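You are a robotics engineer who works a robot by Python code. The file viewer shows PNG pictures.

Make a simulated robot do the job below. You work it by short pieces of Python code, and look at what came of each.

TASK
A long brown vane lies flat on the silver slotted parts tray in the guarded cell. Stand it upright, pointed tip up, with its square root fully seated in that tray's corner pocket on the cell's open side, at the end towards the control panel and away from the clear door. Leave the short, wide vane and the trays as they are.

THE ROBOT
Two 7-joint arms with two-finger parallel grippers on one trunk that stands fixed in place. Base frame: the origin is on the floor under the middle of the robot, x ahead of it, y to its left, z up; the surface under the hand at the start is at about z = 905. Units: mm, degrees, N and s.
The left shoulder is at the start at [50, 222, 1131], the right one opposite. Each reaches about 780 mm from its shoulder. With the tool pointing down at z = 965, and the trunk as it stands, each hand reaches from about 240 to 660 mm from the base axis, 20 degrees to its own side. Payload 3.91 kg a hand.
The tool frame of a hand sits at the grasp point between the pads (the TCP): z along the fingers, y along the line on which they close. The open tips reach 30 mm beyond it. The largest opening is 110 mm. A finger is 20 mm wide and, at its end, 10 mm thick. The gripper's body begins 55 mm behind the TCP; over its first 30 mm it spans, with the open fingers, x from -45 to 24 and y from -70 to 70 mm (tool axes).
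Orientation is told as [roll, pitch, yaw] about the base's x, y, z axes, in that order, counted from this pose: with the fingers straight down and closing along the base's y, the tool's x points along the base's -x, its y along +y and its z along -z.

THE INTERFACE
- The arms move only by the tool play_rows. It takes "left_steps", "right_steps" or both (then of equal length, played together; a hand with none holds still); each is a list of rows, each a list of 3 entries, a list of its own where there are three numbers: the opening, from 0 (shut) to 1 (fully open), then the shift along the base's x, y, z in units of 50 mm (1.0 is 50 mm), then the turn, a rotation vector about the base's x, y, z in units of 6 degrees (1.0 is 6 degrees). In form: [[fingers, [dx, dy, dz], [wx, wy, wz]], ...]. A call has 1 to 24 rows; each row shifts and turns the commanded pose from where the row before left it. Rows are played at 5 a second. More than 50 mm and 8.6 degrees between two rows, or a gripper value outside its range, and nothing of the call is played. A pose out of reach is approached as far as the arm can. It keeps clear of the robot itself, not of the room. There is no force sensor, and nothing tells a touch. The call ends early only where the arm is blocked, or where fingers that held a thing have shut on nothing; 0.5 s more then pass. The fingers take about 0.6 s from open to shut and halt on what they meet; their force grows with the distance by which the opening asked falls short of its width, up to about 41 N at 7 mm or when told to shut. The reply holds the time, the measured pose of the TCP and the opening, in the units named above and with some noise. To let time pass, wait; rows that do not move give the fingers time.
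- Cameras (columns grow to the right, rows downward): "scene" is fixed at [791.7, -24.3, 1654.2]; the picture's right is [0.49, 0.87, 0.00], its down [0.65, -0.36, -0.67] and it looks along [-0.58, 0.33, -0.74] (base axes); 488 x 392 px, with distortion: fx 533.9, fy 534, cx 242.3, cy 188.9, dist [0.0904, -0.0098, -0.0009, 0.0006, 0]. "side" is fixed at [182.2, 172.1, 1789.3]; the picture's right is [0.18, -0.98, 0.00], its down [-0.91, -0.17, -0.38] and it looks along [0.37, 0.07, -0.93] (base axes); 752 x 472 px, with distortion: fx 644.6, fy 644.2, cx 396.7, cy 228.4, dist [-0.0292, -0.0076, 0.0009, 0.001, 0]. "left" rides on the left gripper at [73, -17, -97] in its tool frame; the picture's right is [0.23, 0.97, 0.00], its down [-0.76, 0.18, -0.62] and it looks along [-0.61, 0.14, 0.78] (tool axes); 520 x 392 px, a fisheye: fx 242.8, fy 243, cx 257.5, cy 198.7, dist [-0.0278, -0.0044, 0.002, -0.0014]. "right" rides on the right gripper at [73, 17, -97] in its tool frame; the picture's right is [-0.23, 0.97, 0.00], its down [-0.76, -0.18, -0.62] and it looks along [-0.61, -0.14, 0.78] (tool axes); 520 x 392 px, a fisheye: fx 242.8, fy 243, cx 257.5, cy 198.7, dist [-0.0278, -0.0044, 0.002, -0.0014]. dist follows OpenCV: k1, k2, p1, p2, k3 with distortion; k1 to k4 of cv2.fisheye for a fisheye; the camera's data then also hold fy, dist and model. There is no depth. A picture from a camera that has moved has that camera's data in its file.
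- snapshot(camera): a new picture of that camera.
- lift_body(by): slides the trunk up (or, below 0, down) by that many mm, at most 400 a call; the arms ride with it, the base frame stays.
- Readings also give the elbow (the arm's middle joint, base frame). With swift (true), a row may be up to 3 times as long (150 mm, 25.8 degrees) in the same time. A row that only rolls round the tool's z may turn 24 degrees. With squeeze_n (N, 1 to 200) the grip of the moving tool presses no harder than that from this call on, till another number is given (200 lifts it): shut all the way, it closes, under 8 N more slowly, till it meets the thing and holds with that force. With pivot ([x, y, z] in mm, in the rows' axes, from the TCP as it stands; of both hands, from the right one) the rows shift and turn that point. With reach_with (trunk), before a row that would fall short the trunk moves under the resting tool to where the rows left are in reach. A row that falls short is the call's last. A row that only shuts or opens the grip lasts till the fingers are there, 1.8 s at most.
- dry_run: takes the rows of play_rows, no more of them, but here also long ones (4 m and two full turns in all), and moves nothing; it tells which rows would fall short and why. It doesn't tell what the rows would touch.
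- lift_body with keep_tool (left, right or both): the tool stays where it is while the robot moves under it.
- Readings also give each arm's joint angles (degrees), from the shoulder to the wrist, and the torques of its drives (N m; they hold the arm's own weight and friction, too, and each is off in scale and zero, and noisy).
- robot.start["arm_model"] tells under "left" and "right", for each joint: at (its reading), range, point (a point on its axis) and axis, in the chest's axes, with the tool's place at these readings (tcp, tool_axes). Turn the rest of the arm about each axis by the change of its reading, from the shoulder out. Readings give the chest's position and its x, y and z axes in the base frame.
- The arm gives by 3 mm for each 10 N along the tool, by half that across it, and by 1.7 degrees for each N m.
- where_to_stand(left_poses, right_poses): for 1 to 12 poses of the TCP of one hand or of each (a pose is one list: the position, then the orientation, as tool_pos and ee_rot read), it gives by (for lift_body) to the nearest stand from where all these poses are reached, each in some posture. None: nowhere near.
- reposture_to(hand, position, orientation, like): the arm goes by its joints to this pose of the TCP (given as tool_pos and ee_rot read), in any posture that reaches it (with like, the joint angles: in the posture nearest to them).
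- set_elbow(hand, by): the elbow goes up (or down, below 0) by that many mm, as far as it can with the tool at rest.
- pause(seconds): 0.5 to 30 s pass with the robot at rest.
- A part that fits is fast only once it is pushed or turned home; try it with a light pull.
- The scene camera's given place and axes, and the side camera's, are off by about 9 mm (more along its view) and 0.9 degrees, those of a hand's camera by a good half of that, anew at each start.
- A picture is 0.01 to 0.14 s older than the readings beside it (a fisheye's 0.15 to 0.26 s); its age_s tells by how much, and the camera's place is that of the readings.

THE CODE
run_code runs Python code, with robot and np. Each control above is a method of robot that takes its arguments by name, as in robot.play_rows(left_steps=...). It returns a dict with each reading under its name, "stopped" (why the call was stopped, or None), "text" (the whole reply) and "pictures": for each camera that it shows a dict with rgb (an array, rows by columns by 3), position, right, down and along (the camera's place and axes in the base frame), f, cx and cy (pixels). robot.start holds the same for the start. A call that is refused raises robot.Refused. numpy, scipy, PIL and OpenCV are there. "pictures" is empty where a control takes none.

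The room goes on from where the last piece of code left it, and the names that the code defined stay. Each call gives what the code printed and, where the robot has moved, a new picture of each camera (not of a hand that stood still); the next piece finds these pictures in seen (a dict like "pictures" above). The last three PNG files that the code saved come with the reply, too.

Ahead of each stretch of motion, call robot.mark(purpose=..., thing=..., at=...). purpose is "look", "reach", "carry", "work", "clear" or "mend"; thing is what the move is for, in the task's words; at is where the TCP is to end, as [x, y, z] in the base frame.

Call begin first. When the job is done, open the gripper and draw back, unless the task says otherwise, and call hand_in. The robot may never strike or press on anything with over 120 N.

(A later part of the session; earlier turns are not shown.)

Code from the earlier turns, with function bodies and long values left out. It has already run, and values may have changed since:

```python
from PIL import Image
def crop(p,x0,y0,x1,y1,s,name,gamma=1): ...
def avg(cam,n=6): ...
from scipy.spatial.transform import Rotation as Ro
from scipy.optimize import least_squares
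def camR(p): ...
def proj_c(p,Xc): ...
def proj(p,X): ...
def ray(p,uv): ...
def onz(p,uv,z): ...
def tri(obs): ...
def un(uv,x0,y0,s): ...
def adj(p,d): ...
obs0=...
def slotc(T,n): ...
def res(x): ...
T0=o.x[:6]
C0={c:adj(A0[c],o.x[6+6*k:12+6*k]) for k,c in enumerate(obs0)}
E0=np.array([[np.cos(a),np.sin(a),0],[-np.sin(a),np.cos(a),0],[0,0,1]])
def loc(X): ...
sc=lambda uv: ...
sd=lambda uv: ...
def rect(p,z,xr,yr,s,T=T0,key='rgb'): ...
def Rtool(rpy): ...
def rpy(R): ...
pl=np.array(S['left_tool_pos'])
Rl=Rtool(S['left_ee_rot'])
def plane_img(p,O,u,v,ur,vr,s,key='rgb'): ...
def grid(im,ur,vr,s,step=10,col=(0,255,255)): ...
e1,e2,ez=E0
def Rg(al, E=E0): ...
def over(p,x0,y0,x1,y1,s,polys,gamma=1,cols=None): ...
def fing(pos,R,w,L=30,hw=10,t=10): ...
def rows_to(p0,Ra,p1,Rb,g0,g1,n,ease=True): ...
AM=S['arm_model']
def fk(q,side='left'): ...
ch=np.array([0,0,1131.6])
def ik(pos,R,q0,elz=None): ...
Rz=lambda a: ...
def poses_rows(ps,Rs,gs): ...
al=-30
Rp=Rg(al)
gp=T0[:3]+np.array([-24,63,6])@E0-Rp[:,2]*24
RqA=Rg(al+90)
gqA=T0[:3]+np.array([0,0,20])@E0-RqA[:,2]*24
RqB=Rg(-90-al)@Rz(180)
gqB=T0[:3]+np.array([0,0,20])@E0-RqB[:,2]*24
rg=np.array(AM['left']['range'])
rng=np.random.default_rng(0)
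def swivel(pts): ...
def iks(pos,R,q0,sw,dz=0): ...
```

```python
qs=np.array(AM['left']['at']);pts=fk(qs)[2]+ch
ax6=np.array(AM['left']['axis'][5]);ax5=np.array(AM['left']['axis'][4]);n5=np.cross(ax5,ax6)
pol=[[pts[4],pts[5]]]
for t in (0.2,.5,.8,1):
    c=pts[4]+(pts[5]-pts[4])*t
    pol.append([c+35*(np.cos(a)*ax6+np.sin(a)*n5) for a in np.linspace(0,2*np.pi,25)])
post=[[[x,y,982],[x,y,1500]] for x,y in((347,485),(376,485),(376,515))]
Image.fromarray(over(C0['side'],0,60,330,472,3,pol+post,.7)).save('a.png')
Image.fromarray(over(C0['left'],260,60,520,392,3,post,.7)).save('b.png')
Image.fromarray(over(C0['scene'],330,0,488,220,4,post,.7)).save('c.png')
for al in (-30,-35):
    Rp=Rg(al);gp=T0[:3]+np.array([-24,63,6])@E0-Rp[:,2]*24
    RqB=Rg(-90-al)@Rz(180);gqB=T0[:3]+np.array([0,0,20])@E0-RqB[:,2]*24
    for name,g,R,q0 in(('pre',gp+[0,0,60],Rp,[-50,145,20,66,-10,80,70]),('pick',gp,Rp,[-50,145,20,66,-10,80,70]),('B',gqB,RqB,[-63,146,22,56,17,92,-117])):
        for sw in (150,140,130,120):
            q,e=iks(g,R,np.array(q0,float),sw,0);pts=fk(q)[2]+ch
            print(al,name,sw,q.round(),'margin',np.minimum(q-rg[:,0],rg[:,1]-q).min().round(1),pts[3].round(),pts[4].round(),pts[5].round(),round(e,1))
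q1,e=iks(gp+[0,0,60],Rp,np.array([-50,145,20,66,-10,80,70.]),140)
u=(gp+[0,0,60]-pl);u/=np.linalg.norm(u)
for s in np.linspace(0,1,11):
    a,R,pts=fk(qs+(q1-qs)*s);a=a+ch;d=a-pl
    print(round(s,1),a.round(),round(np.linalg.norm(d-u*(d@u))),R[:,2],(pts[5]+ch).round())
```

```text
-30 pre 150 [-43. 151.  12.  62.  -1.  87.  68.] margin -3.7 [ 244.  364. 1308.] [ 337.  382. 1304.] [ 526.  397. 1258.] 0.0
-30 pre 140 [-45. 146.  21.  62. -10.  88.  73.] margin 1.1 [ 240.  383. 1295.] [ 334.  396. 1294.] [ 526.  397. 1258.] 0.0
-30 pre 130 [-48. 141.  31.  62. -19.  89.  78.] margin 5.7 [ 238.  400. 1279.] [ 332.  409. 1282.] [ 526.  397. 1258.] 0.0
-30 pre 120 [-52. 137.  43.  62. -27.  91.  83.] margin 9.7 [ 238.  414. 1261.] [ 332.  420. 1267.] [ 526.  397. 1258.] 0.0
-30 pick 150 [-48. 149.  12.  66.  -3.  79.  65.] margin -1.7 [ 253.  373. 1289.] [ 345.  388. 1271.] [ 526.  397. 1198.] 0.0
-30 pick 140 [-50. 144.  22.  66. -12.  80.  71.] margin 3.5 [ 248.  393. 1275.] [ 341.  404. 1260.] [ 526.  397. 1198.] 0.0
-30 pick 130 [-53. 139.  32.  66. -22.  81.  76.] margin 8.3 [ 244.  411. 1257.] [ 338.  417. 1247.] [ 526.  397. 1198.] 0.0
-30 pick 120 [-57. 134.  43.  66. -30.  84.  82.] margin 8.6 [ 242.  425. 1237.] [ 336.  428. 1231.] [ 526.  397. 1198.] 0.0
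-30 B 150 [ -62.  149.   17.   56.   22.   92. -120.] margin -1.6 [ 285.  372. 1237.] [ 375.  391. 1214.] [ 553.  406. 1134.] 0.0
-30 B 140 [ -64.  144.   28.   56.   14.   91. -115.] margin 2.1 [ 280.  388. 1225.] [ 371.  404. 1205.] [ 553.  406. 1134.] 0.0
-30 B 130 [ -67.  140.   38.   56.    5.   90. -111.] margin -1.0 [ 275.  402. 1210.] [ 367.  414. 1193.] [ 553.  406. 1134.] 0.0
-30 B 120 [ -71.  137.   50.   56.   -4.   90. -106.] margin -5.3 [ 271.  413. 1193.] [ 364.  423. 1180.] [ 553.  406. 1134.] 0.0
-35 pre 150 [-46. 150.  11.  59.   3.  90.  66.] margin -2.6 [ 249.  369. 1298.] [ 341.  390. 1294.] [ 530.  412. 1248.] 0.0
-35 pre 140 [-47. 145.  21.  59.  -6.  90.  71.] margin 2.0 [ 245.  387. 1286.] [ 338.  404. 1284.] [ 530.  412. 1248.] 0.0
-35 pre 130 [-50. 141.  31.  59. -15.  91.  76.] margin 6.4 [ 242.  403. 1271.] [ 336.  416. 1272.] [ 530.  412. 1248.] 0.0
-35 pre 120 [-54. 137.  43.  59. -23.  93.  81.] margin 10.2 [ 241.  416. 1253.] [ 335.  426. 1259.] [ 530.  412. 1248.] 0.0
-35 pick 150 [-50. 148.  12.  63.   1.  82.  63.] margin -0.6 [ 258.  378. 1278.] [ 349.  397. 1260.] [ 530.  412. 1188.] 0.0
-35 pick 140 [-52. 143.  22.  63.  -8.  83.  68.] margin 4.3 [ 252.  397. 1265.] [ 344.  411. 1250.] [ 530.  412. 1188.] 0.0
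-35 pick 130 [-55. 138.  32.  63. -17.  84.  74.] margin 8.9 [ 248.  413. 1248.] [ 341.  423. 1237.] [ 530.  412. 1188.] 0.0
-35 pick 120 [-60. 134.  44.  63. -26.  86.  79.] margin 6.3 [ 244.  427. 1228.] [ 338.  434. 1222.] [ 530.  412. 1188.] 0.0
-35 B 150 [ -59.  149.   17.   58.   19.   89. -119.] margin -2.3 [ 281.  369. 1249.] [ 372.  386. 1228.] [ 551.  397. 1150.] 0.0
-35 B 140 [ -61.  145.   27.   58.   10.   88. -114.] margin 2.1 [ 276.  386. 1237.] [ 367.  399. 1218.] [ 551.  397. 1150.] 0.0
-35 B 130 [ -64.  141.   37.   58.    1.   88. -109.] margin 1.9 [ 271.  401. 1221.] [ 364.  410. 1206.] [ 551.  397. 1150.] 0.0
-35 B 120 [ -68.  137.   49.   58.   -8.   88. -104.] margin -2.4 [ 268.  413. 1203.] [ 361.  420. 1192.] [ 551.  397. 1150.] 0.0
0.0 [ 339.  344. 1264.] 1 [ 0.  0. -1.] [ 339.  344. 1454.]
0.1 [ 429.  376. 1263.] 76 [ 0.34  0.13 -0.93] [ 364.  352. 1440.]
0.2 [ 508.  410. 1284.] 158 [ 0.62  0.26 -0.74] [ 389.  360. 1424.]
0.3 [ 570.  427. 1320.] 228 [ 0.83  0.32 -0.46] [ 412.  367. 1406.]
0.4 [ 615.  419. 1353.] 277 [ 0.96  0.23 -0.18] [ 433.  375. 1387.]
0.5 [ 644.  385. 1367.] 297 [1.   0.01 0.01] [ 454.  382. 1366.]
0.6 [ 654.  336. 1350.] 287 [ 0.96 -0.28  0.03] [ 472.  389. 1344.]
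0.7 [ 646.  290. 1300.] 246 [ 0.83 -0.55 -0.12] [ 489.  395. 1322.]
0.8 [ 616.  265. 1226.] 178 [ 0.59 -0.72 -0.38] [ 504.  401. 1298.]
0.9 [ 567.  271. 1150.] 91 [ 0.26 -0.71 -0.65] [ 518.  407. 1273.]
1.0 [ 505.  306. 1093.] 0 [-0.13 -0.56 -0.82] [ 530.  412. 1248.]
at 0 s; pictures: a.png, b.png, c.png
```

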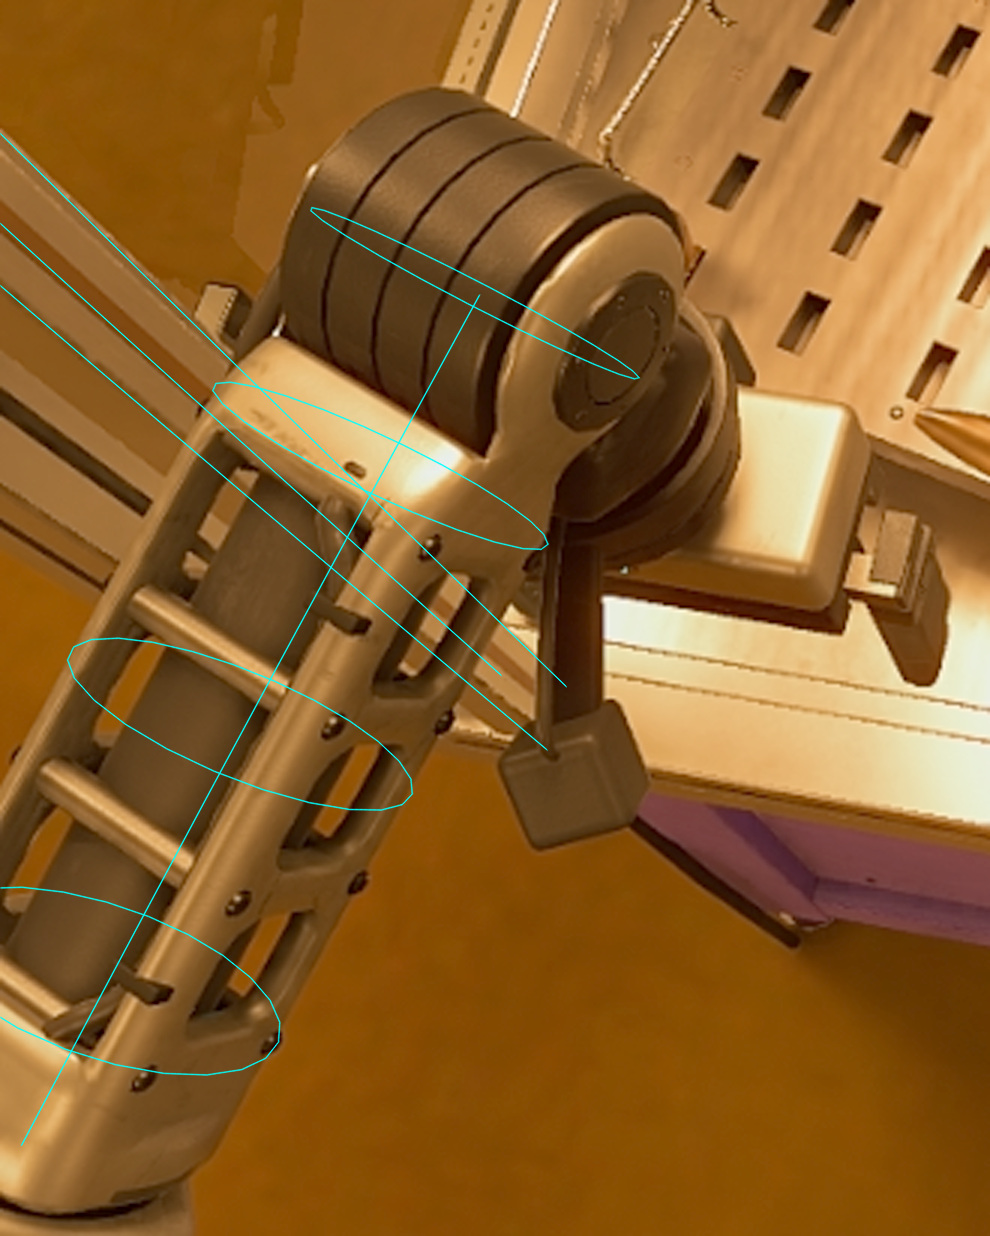

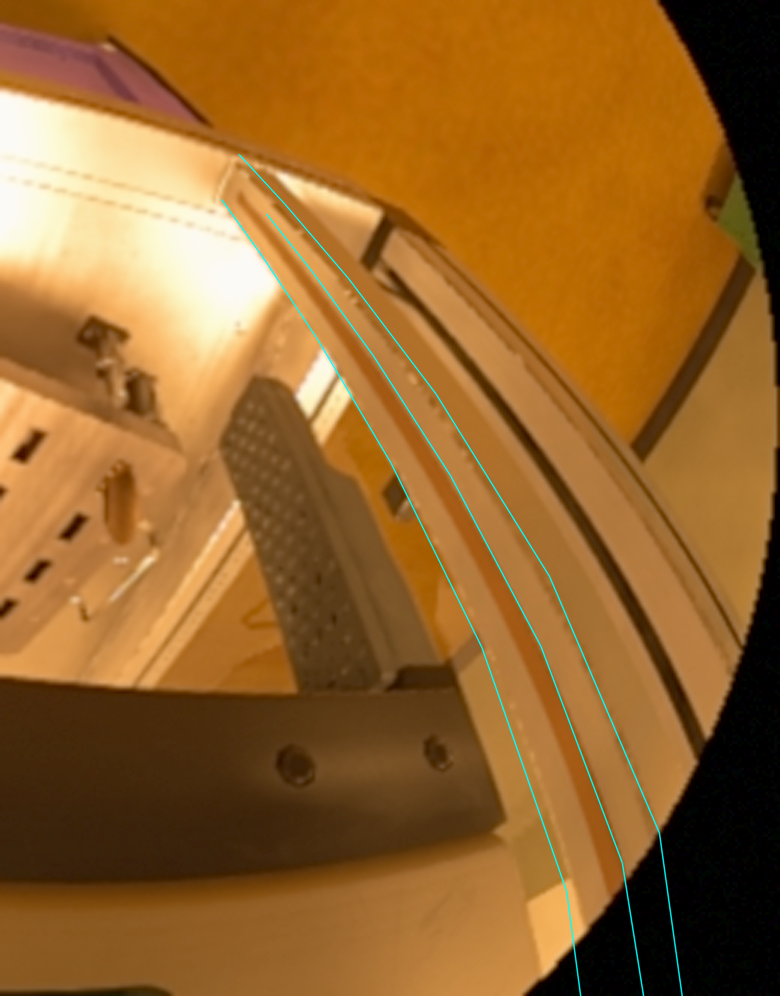

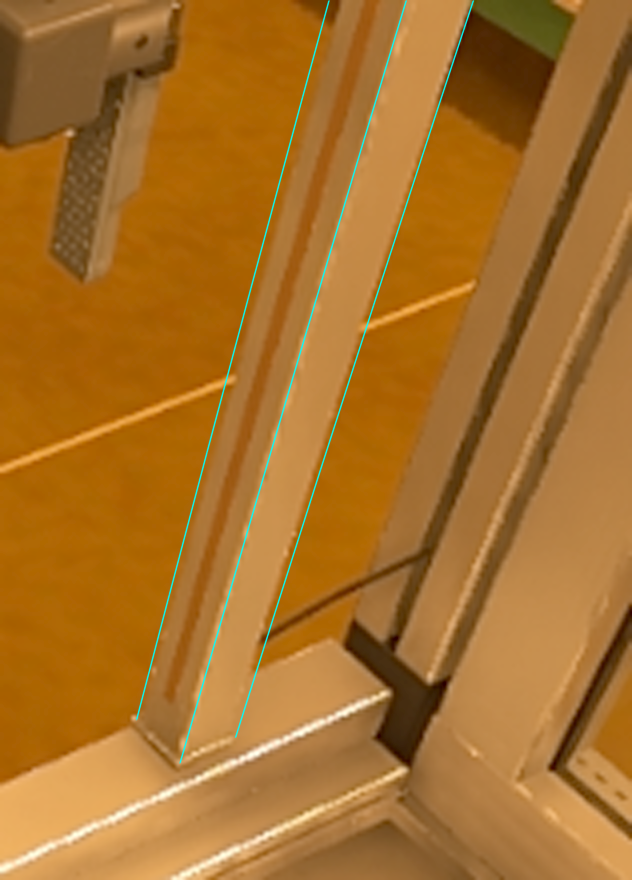

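```python
for al in (-30,-35):
  Rp=Rg(al);gp=T0[:3]+np.array([-24,63,6])@E0-Rp[:,2]*22
  RqB=Rg(-90-al)@Rz(180);gqB=T0[:3]+np.array([0,0,20])@E0-RqB[:,2]*22
  for dz in (-80,-110,-140):
    for name,g,R,q0 in(('pre',gp+[0,0,50],Rp,[-50,130,60,60,150,-95,-100]),('pick',gp,Rp,[-50,130,60,60,150,-95,-100]),('preB',gqB+[0,0,35],RqB,[-60,135,60,56,160,-100,80]),('B',gqB,RqB,[-60,135,60,56,160,-100,80])):
        ok=[];q0=np.array(q0,float)
        for sw in range(140,60,-5):
            q,e=iks(g,R,q0,sw,dz);pts=fk(q)[2]+ch+[0,0,dz];m=np.minimum(q-rg[:,0],rg[:,1]-q).min()
            if m>0 and e<.1: ok.append((sw,round(m,1),round(pts[4][1]),q.round()))
        print(al,dz,name,[o[:3] for o in (ok[:1]+ok[-1:])],max(ok,key=lambda o:o[1]) if ok else None)
```

```text
-30 -80 pre [(130, np.float64(0.2), 396), (90, np.float64(2.8), 423)] (105, np.float64(8.9), 417, array([ -55.,  138.,   61.,   52.,  143., -104.,  -90.]))
-30 -80 pick [(130, np.float64(2.1), 406), (95, np.float64(0.8), 433)] (110, np.float64(10.5), 425, array([-56., 135.,  55.,  60., 145., -96., -92.]))
-30 -80 preB [] None
-30 -80 B [] None
-30 -110 pre [(125, np.float64(0.7), 393), (85, np.float64(0.7), 413)] (105, np.float64(5.6), 408, array([ -53.,  141.,   61.,   46.,  145., -109.,  -90.]))
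-30 -110 pick [(130, np.float64(0.9), 400), (90, np.float64(0.7), 428)] (105, np.float64(9.9), 422, array([ -56.,  136.,   61.,   56.,  143., -101.,  -90.]))
-30 -110 preB [] None
-30 -110 B [] None
-30 -140 pre [(110, np.float64(0.5), 392), (105, np.float64(0.6), 395)] (105, np.float64(0.6), 395, array([ -53.,  146.,   62.,   37.,  145., -114.,  -91.]))
-30 -140 pick [(125, np.float64(2.5), 399), (85, np.float64(0.9), 420)] (100, np.float64(8.0), 416, array([ -57.,  138.,   67.,   50.,  140., -107.,  -88.]))
-30 -140 preB [] None
-30 -140 B [] None
-35 -80 pre [(125, np.float64(0.0), 408), (90, np.float64(1.5), 428)] (105, np.float64(9.3), 423, array([ -56.,  138.,   61.,   50.,  148., -105.,  -91.]))
-35 -80 pick [(125, np.float64(2.2), 418), (100, np.float64(2.6), 436)] (115, np.float64(10.5), 427, array([-55., 136.,  49.,  57., 154., -96., -96.]))
-35 -80 preB [] None
-35 -80 B [] None
-35 -110 pre [(120, np.float64(2.7), 404), (85, np.float64(0.4), 419)] (105, np.float64(5.2), 413, array([ -55.,  141.,   61.,   44.,  149., -110.,  -91.]))
-35 -110 pick [(125, np.float64(0.9), 413), (95, np.float64(2.5), 432)] (110, np.float64(10.0), 425, array([ -55.,  137.,   55.,   53.,  151., -101.,  -94.]))
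-35 -110 preB [(100, np.float64(1.6), 411), (100, np.float64(1.6), 411)] (100, np.float64(1.6), 411, array([ -64.,  140.,   70.,   47.,  162., -104.,   95.]))
-35 -110 B [] None
-35 -140 pre [(110, np.float64(0.1), 398), (110, np.float64(0.1), 398)] (110, np.float64(0.1), 398, array([ -53.,  146.,   56.,   35.,  154., -115.,  -93.]))
-35 -140 pick [(120, np.float64(3.7), 410), (90, np.float64(2.5), 425)] (105, np.float64(8.3), 420, array([ -56.,  139.,   61.,   48.,  148., -107.,  -91.]))
-35 -140 preB [(100, np.float64(0.0), 401), (95, np.float64(2.0), 403)] (95, np.float64(2.0), 403, array([ -64.,  143.,   76.,   40.,  160., -108.,   98.]))
-35 -140 B [(100, np.float64(1.5), 412), (100, np.float64(1.5), 412)] (100, np.float64(1.5), 412, array([ -65.,  140.,   70.,   47.,  162., -103.,   95.]))
at 0 s; pictures: none, as the robot has not moved
```

```python
for al in (-39,-42,-45):
  Rp=Rg(al);gp=T0[:3]+np.array([-24,63,6])@E0-Rp[:,2]*22
  RqB=Rg(-90-al)@Rz(180);gqB=T0[:3]+np.array([0,0,20])@E0-RqB[:,2]*22
  for dz in (-110,-135,-160):
    for name,g,R,q0 in(('pre',gp+[0,-15,40],Rp,[-50,130,60,60,150,-95,-100]),('pick',gp,Rp,[-50,130,60,60,150,-95,-100]),('preB',gqB+[0,0,30],RqB,[-60,135,60,56,160,-100,80]),('B',gqB,RqB,[-60,135,60,56,160,-100,80])):
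        ok=[];q0=np.array(q0,float)
        for sw in range(126,76,-3):
            q,e=iks(g,R,q0,sw,dz);pts=fk(q)[2]+ch+[0,0,dz];m=np.minimum(q-rg[:,0],rg[:,1]-q).min()
            if m>0 and e<.1: ok.append((sw,round(float(m),1),round(pts[4][1]),q.round()))
        print(al,dz,name,[o[:3] for o in (ok[:1]+ok[-1:])],max(ok,key=lambda o:o[1]) if ok else None)
```

```text
-39 -110 pre [(117, 2.0, 409), (87, 0.7, 422)] (102, 7.6, 418, array([ -58.,  139.,   65.,   47.,  150., -107.,  -89.]))
-39 -110 pick [(120, 1.7, 422), (96, 1.7, 436)] (111, 9.0, 429, array([ -56.,  137.,   54.,   51.,  155., -102.,  -95.]))
-39 -110 preB [(105, 1.1, 405), (96, 0.9, 409)] (102, 3.5, 407, array([ -62.,  140.,   68.,   48.,  160., -103.,   94.]))
-39 -110 B [(108, 0.1, 411), (102, 1.3, 414)] (105, 2.6, 412, array([-63., 139.,  64.,  53., 161., -99.,  92.]))
-39 -135 pre [(117, 1.0, 401), (87, 0.4, 413)] (108, 4.0, 406, array([ -54.,  143.,   58.,   41.,  156., -111.,  -91.]))
-39 -135 pick [(120, 0.6, 416), (90, 0.8, 431)] (108, 8.5, 424, array([ -56.,  139.,   57.,   47.,  154., -106.,  -93.]))
-39 -135 preB [(102, 2.3, 399), (90, 0.3, 402)] (99, 4.2, 400, array([ -62.,  143.,   71.,   43.,  159., -107.,   97.]))
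-39 -135 B [(105, 1.3, 407), (96, 0.4, 410)] (102, 3.5, 408, array([ -63.,  140.,   68.,   49.,  160., -102.,   94.]))
-39 -160 pre [] None
-39 -160 pick [(117, 2.0, 411), (87, 0.6, 423)] (111, 5.1, 415, array([ -54.,  142.,   54.,   42.,  157., -110.,  -94.]))
-39 -160 preB [(102, 0.6, 389), (84, 0.2, 392)] (90, 1.6, 392, array([ -64.,  145.,   82.,   37.,  153., -112.,  100.]))
-39 -160 B [(105, 0.1, 400), (93, 1.2, 403)] (99, 3.9, 402, array([ -62.,  142.,   71.,   44.,  159., -106.,   96.]))
-42 -110 pre [(114, 1.9, 415), (90, 1.4, 425)] (105, 7.7, 420, array([ -57.,  139.,   61.,   46.,  155., -107.,  -90.]))
-42 -110 pick [(117, 1.6, 428), (96, 0.6, 439)] (108, 7.0, 434, array([ -59.,  136.,   58.,   50.,  155., -103.,  -95.]))
-42 -110 preB [(108, 1.1, 400), (93, 0.3, 406)] (102, 4.8, 403, array([ -61.,  141.,   68.,   48.,  158., -103.,   95.]))
-42 -110 B [(111, 0.1, 405), (99, 0.7, 411)] (105, 4.0, 409, array([-62., 139.,  64.,  53., 159., -98.,  92.]))
-42 -135 pre [(114, 0.8, 407), (87, 0.3, 417)] (108, 4.0, 410, array([ -55.,  143.,   58.,   40.,  158., -111.,  -91.]))
-42 -135 pick [(117, 0.5, 422), (93, 1.4, 433)] (108, 7.8, 428, array([ -57.,  138.,   57.,   46.,  156., -107.,  -94.]))
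-42 -135 preB [(105, 2.4, 394), (90, 1.2, 398)] (96, 3.8, 397, array([ -62.,  143.,   75.,   43.,  154., -107.,   98.]))
-42 -135 B [(108, 1.4, 401), (96, 1.4, 406)] (102, 4.4, 404, array([ -62.,  141.,   68.,   49.,  158., -102.,   95.]))
-42 -160 pre [] None
-42 -160 pick [(114, 1.9, 416), (87, 0.2, 426)] (111, 4.3, 418, array([ -55.,  142.,   54.,   40.,  160., -111.,  -94.]))
-42 -160 preB [(99, 0.2, 386), (84, 1.0, 388)] (87, 1.0, 388, array([ -64.,  146.,   85.,   37.,  148., -113.,  101.]))
-42 -160 B [(108, 0.2, 394), (90, 0.7, 400)] (99, 4.3, 398, array([ -61.,  143.,   71.,   44.,  156., -106.,   97.]))
-45 -110 pre [(111, 1.8, 420), (90, 0.4, 428)] (105, 6.7, 424, array([ -58.,  139.,   61.,   45.,  157., -108.,  -91.]))
-45 -110 pick [(114, 1.6, 433), (99, 1.1, 441)] (108, 5.7, 437, array([ -60.,  136.,   58.,   48.,  157., -104.,  -95.]))
-45 -110 preB [(111, 1.2, 394), (93, 1.2, 402)] (102, 5.5, 399, array([ -60.,  141.,   68.,   49.,  155., -103.,   96.]))
-45 -110 B [(114, 0.2, 400), (96, 0.0, 409)] (108, 5.2, 404, array([-59., 140.,  61.,  54., 159., -98.,  92.]))
-45 -135 pre [(111, 0.7, 412), (87, 0.1, 420)] (108, 3.1, 414, array([ -56.,  142.,   58.,   39.,  161., -112.,  -91.]))
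-45 -135 pick [(114, 0.4, 427), (93, 0.3, 436)] (105, 6.0, 432, array([ -60.,  138.,   61.,   44.,  156., -108.,  -93.]))
-45 -135 preB [(111, 0.1, 387), (87, 0.6, 395)] (96, 3.5, 393, array([ -61.,  144.,   75.,   44.,  152., -107.,   98.]))
-45 -135 B [(111, 1.4, 396), (93, 0.7, 403)] (105, 5.5, 399, array([ -59.,  142.,   64.,   50.,  158., -101.,   94.]))
-45 -160 pre [] None
-45 -160 pick [(111, 1.8, 421), (90, 0.5, 429)] (108, 3.3, 423, array([ -58.,  141.,   58.,   39.,  160., -112.,  -94.]))
-45 -160 preB [(93, 0.1, 383), (81, 0.4, 384)] (84, 0.4, 384, array([ -64.,  147.,   89.,   37.,  142., -114.,  102.]))
-45 -160 B [(111, 0.3, 388), (87, 0.1, 396)] (96, 4.1, 395, array([ -62.,  143.,   75.,   45.,  151., -107.,   98.]))
at 0 s; pictures: none, as the robot has not moved
```

```python
robot.mark(purpose='reach',thing='long brown vane',at=[339,344,1134])
r1=robot.lift_body(by=-130)
print(r1['text'])
def avg(cam,n=6):
    ims=[];ps=[]
    for i in range(n):
        r=robot.snapshot(camera=cam); p=r['pictures'][cam]; ims.append(p['rgb'].astype(np.float32)); ps.append(p)
    q=dict(ps[-1]); q['rgbf']=np.mean(ims,0); q['rgb']=np.clip(q['rgbf']+.5,0,255).astype(np.uint8)
    return q
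```

```text
clock: 2.2
left_tool_pos: [337.9, 344.1, 1135.2]
left_ee_rot: [0.0, 0.1, 0.0]
left_width: 110.1
left_joint angles: [-4.3, 134.9, 30.8, 87.8, 137.0, -108.9, 20.7]
left_joint torques: [5.92, 6.98, 4.0, -2.26, -0.01, 0.1, 0.11]
left_elbow: [83.4, 426.1, 1218.6]
right_tool_pos: [339.3, 40.7, 1101.8]
right_ee_rot: [0.1, -0.1, 0.0]
right_width: 110.0
right_joint angles: [127.6, 3.9, -79.5, 76.0, 125.3, -109.0, 81.8]
right_joint torques: [9.49, 3.6, 4.28, -2.35, -0.04, 0.03, 0.03]
right_elbow: [284.0, -224.5, 1187.1]
trunk travel left (down, up): [-243.0, 239.0]
chest position: [-0.1, 0.1, 1001.4]
chest axes: [[1.0, 0.0, 0.0], [0.0, 1.0, 0.0], [0.0, 0.0, 1.0]]
at 2 s; pictures: scene, right, left, side
```

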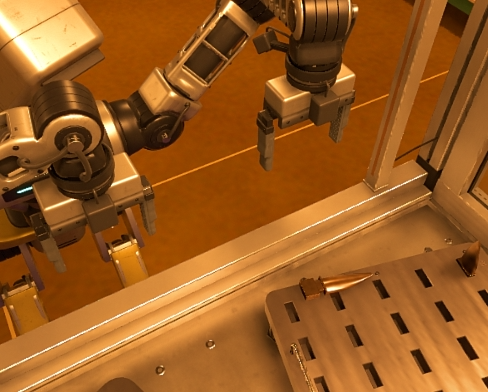

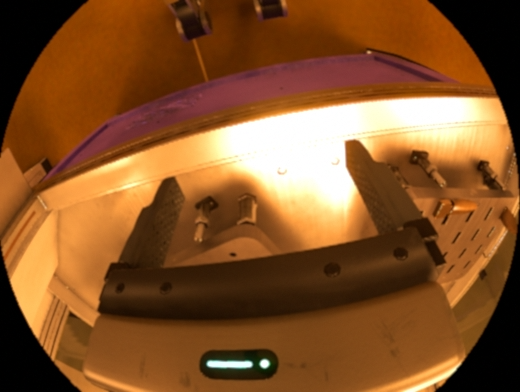

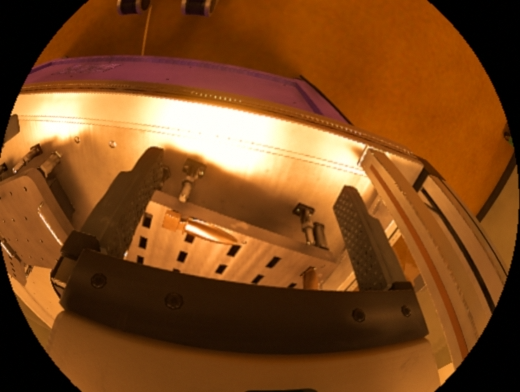

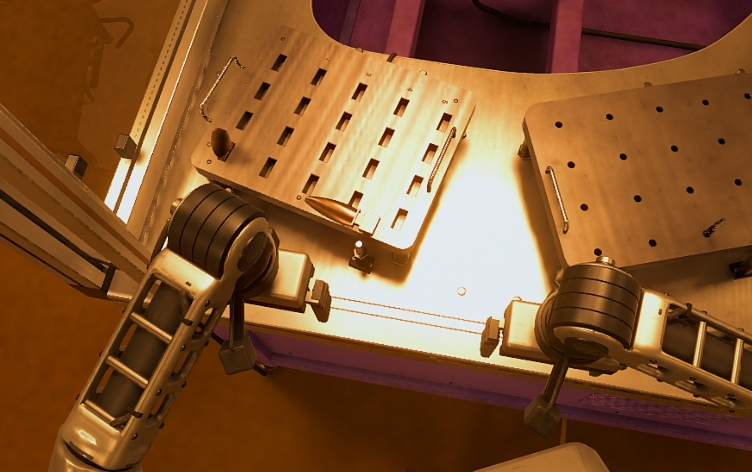

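```python
A1={c:avg(c) for c in ['scene','side','left','right']}
print(A1['left']['position'],seen['left']['position'],A1['right']['position'])
dC={c:o_ for c,o_ in zip(obs0,np.array([[0.74,-1.22,-6.17,0.09,0.16,0.57],[4.3,-3.13,1.08,0.18,0.8,0.1],[-1.27,-1.12,2.12,0.03,0.18,-0.07]]))}
def slots(T,L=30.5,W=12.5):
    a=np.radians(T[3]);E=np.array([[np.cos(a),np.sin(a),0],[-np.sin(a),np.cos(a),0],[0,0,1]])
    return [slotc(T,r+str(c))+np.array([[-1,-1,0],[-1,1,0],[1,1,0],[1,-1,0],[-1,-1,0]])*[L/2,W/2,0]@E for r in 'ABCD' for c in range(1,6)]
Image.fromarray(over(adj(A1['left'],dC['left']),125,180,335,300,6,slots(T0),.9)).save('a.png')
crop(A1['scene'],235,20,375,180,7,'b.png',.7)
crop(A1['right'],0,110,110,230,8,'c.png',.7)
pl1=np.array([338.8,344.2,1134.5]);Rl1=Rtool([0,0,0])
al=-40
Rp=Rg(al);Rq=Rg(-90-al)@Rz(180)
gp=T0[:3]+np.array([-24,65,1])@E0-Rp@[9,0,24]; gq=T0[:3]+np.array([0,-4.5,21])@E0-Rq@[9,0,24]
pre=gp+np.array([0,-15,38])@E0
def sm(s): return .6*(3*s*s-2*s**3)+.4*s
N=18;ps=[];Rs=[];gs=[]
for i in range(N+1):
    t=i/N;s=sm(t)
    P1=np.array([380,270,1125]);P2=np.array([470,270,1100])
    ps.append((1-s)**3*pl1+3*s*(1-s)**2*P1+3*s*s*(1-s)*P2+s**3*pre)
    s2=.3*(3*t*t-2*t**3)+.7*t
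    Rs.append(Ro.from_rotvec(e1*np.radians(al)*sm(t)**1.3).as_matrix()@Rz((T0[3]-90)*s2)@Rl1);gs.append(1+(.5-1)*s)
print(np.abs(Rs[-1]-Rp).max())
for p_,R_ in zip(ps[::2],Rs[::2]): print(p_.round(),(p_+R_@[80,-19,-107]).round(),(p_+R_@[0,0,-190]).round())
rowsA=poses_rows(ps,Rs,gs);print(max(np.linalg.norm(r[2])*6 for r in rowsA))
print(robot.dry_run(left_steps=rowsA)['text'])
ps2=ps[::3]+[gp,gp+[0,0,25]];Rs2=Rs[::3]+[Rp,Rp]
for s in np.linspace(0,1,7)[1:]:
    ps2.append(gp+[0,0,25]+(gq+[0,0,32]-gp-[0,0,25])*s);Rs2.append(Rg(al+(-90-2*al)*s)@Rz(-180*s))
ps2.append(gq);Rs2.append(Rq)
print(robot.dry_run(left_steps=poses_rows(ps2,Rs2,[.4]*len(ps2)))['text'])
```

```text
[ 267.1  327.3 1232. ] [ 267.1  327.3 1232. ] [ 266.2   58.2 1198.1]
2.220446049250313e-16
[ 339.  344. 1134.] [ 259.  325. 1242.] [ 339.  344. 1324.]
[ 347.  331. 1132.] [ 266.  327. 1240.] [ 348.  334. 1322.]
[ 363.  313. 1129.] [ 283.  330. 1236.] [ 366.  326. 1318.]
[ 384.  297. 1123.] [ 310.  338. 1228.] [ 390.  323. 1311.]
[ 410.  285. 1115.] [ 346.  352. 1213.] [ 420.  328. 1300.]
[ 437.  279. 1105.] [ 387.  369. 1192.] [ 452.  341. 1284.]
[ 462.  278. 1095.] [ 427.  388. 1166.] [ 481.  359. 1266.]
[ 481.  281. 1084.] [ 464.  403. 1139.] [ 504.  378. 1246.]
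[ 494.  285. 1076.] [ 492.  414. 1116.] [ 520.  396. 1228.]
[ 501.  289. 1070.] [ 512.  420. 1101.] [ 529.  407. 1216.]
7.284678256146998
every row is in reach
every row is in reach
at 2 s; pictures: scene, side, a.png, b.png, c.png
```

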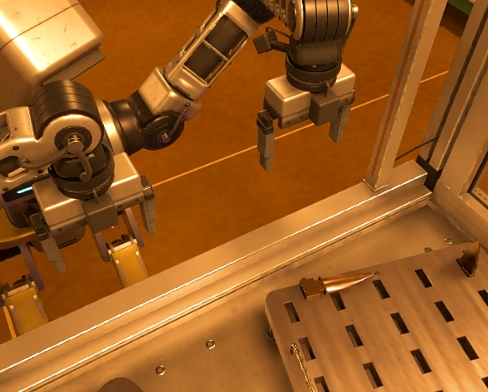

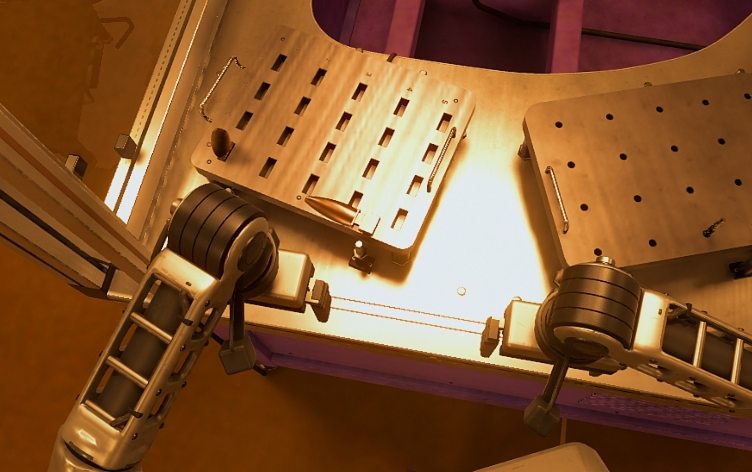

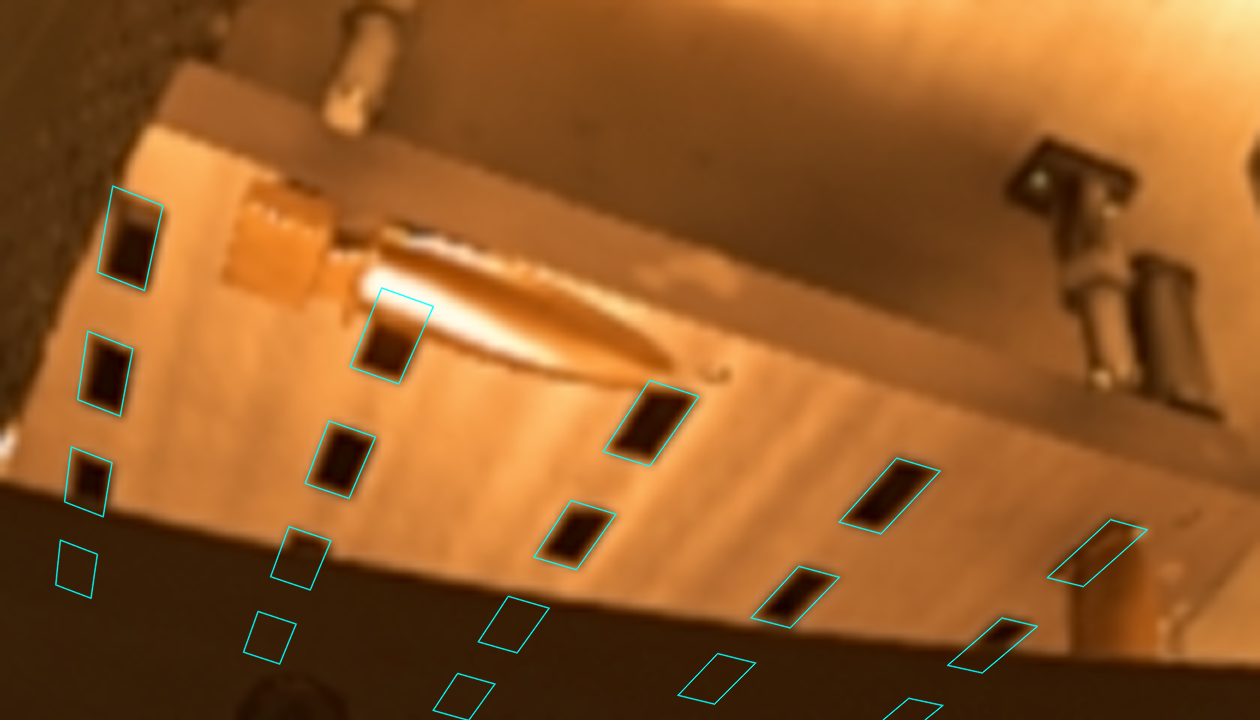

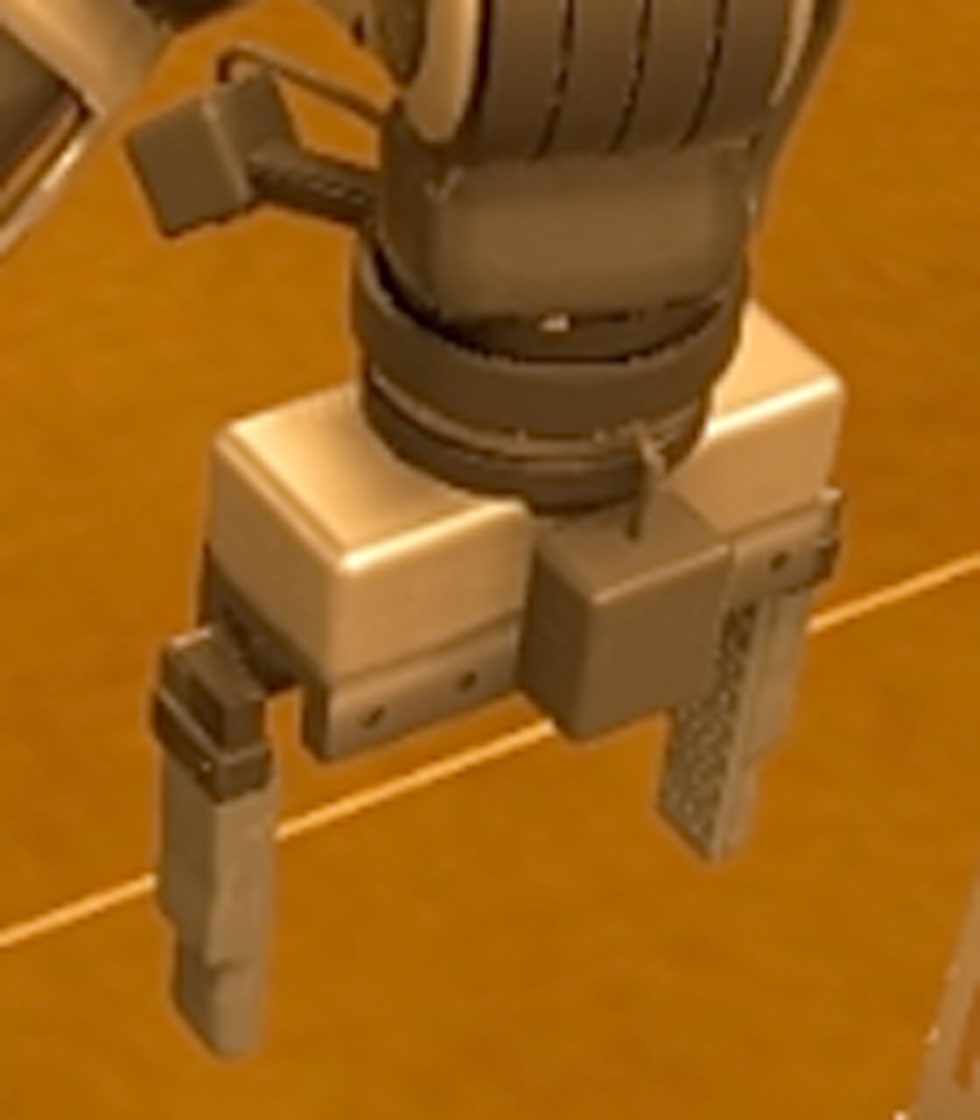

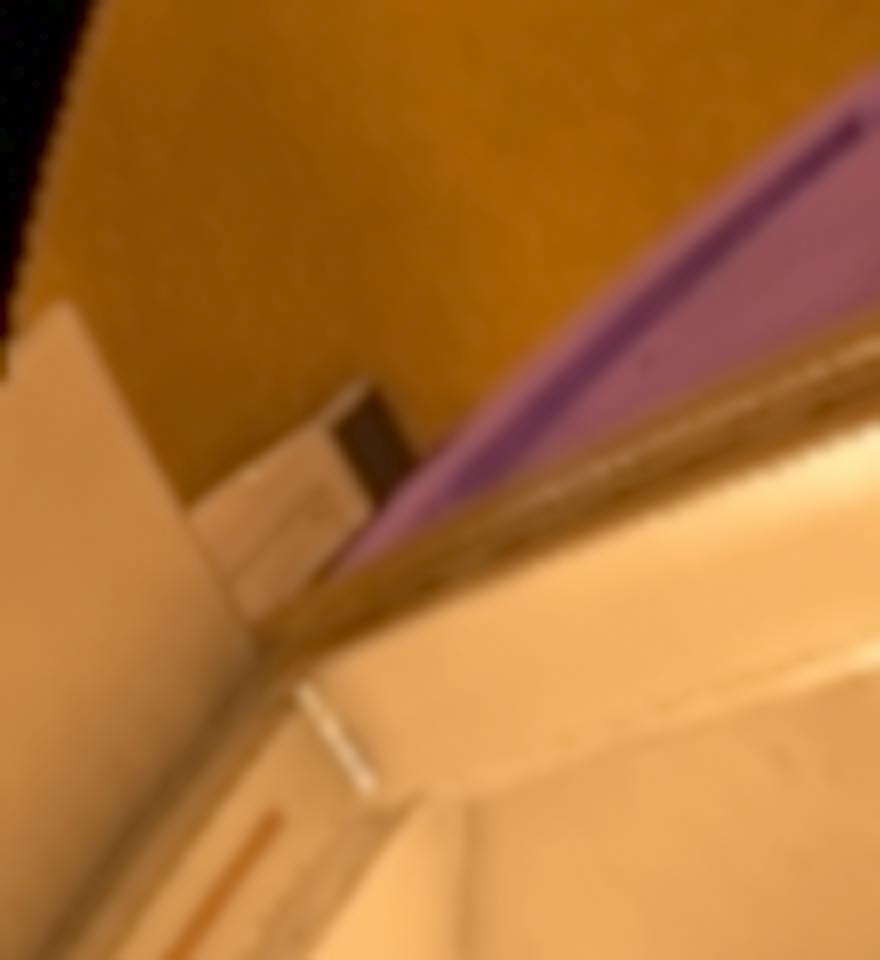

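```python
robot.mark(purpose='reach',thing='long brown vane',at=[float(v) for v in pre])
gs=[1+(.45-1)*sm(i/N) for i in range(N+1)]
r2=robot.play_rows(left_steps=poses_rows(ps,Rs,gs))
print(r2['text']);print(pre,rpy(Rp))
cmd_p,cmd_R=pre.copy(),Rp.copy()
A2={c:avg(c) for c in ['scene','side','left','right']}
print(A2['left']['position'])
Image.fromarray(over(adj(A2['left'],dC['left']),100,60,420,300,4,slots(T0),.9)).save('a.png')
```

```text
clock: 6.2
left_tool_pos: [499.6, 287.4, 1068.8]
left_ee_rot: [0.2, -40.2, -103.4]
left_width: 51.0
left_joint angles: [-55.5, 139.7, 63.6, 46.2, 152.5, -108.6, -87.7]
left_joint torques: [12.88, 4.23, 4.43, -0.42, 0.58, 0.11, 0.1]
left_elbow: [251.8, 401.6, 1130.4]
right_tool_pos: [338.2, 41.0, 1100.7]
right_ee_rot: [0.1, -0.1, -0.1]
right_width: 110.0
right_joint angles: [127.5, 3.9, -79.6, 76.1, 125.2, -109.0, 81.9]
right_joint torques: [9.77, 2.72, 4.49, -2.59, 0.06, -0.02, -0.02]
right_elbow: [283.9, -221.4, 1185.0]
left joints allow a turn about the tool's z of: [90.0, -260.0]
trunk travel left (down, up): [-243.0, 239.0]
chest position: [-0.1, 0.1, 1001.3]
chest axes: [[1.0, 0.0, 0.0001], [0.0, 1.0, 0.0], [-0.0001, 0.0, 1.0]]
[ 500.7   288.58 1070.17] [   0.    -40.   -103.32]
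[ 510.8  406.1 1095.9]
at 6 s; pictures: scene, left, side, a.png
```

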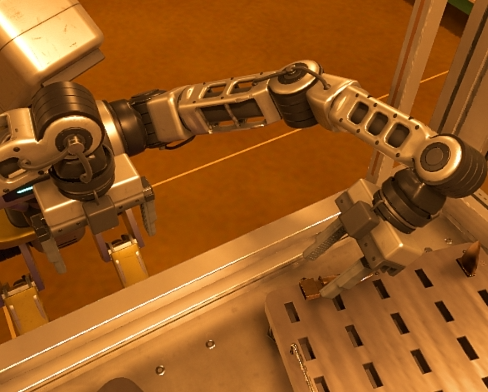

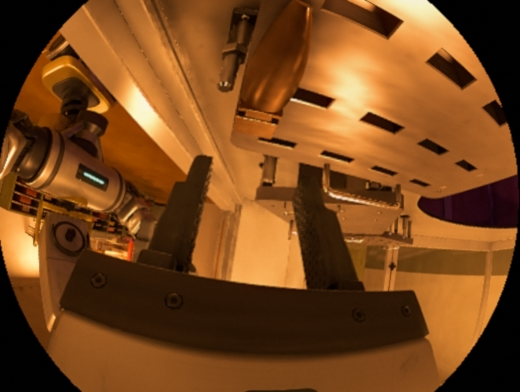

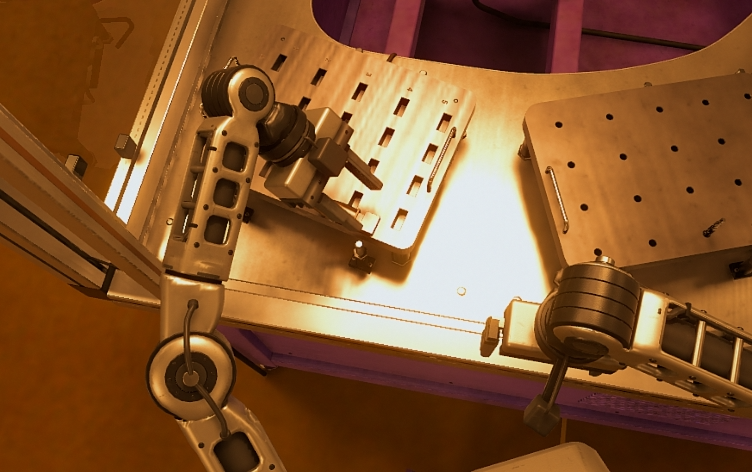

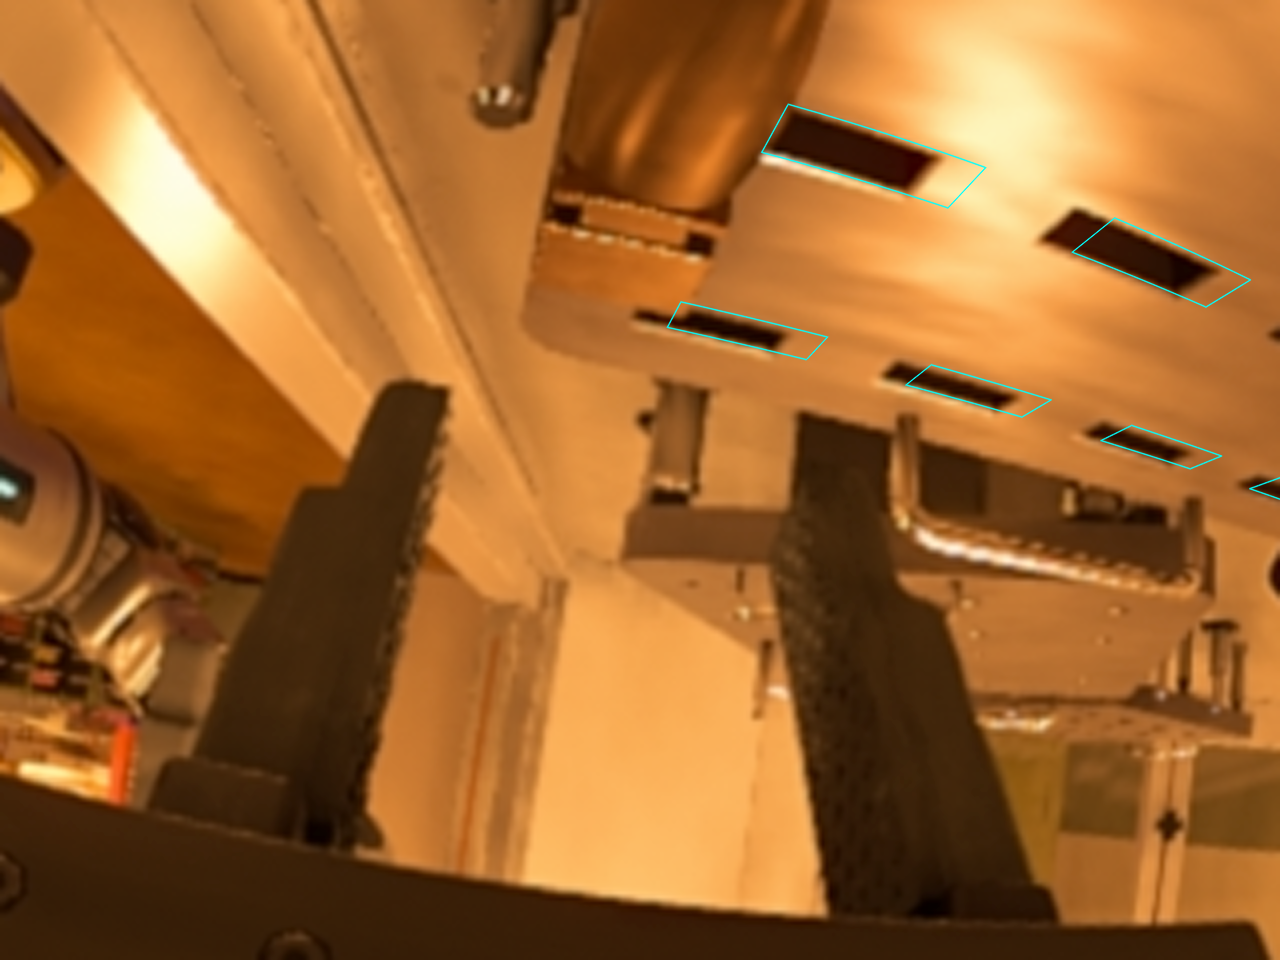

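```python
crop(A2['left'],215,0,495,200,5,'a.png',.8)
crop(A2['scene'],280,190,420,320,8,'b.png',.8)
crop(A2['side'],270,110,420,250,8,'c.png',.8)
```

```text
at 6 s; pictures: a.png, b.png, c.png
```

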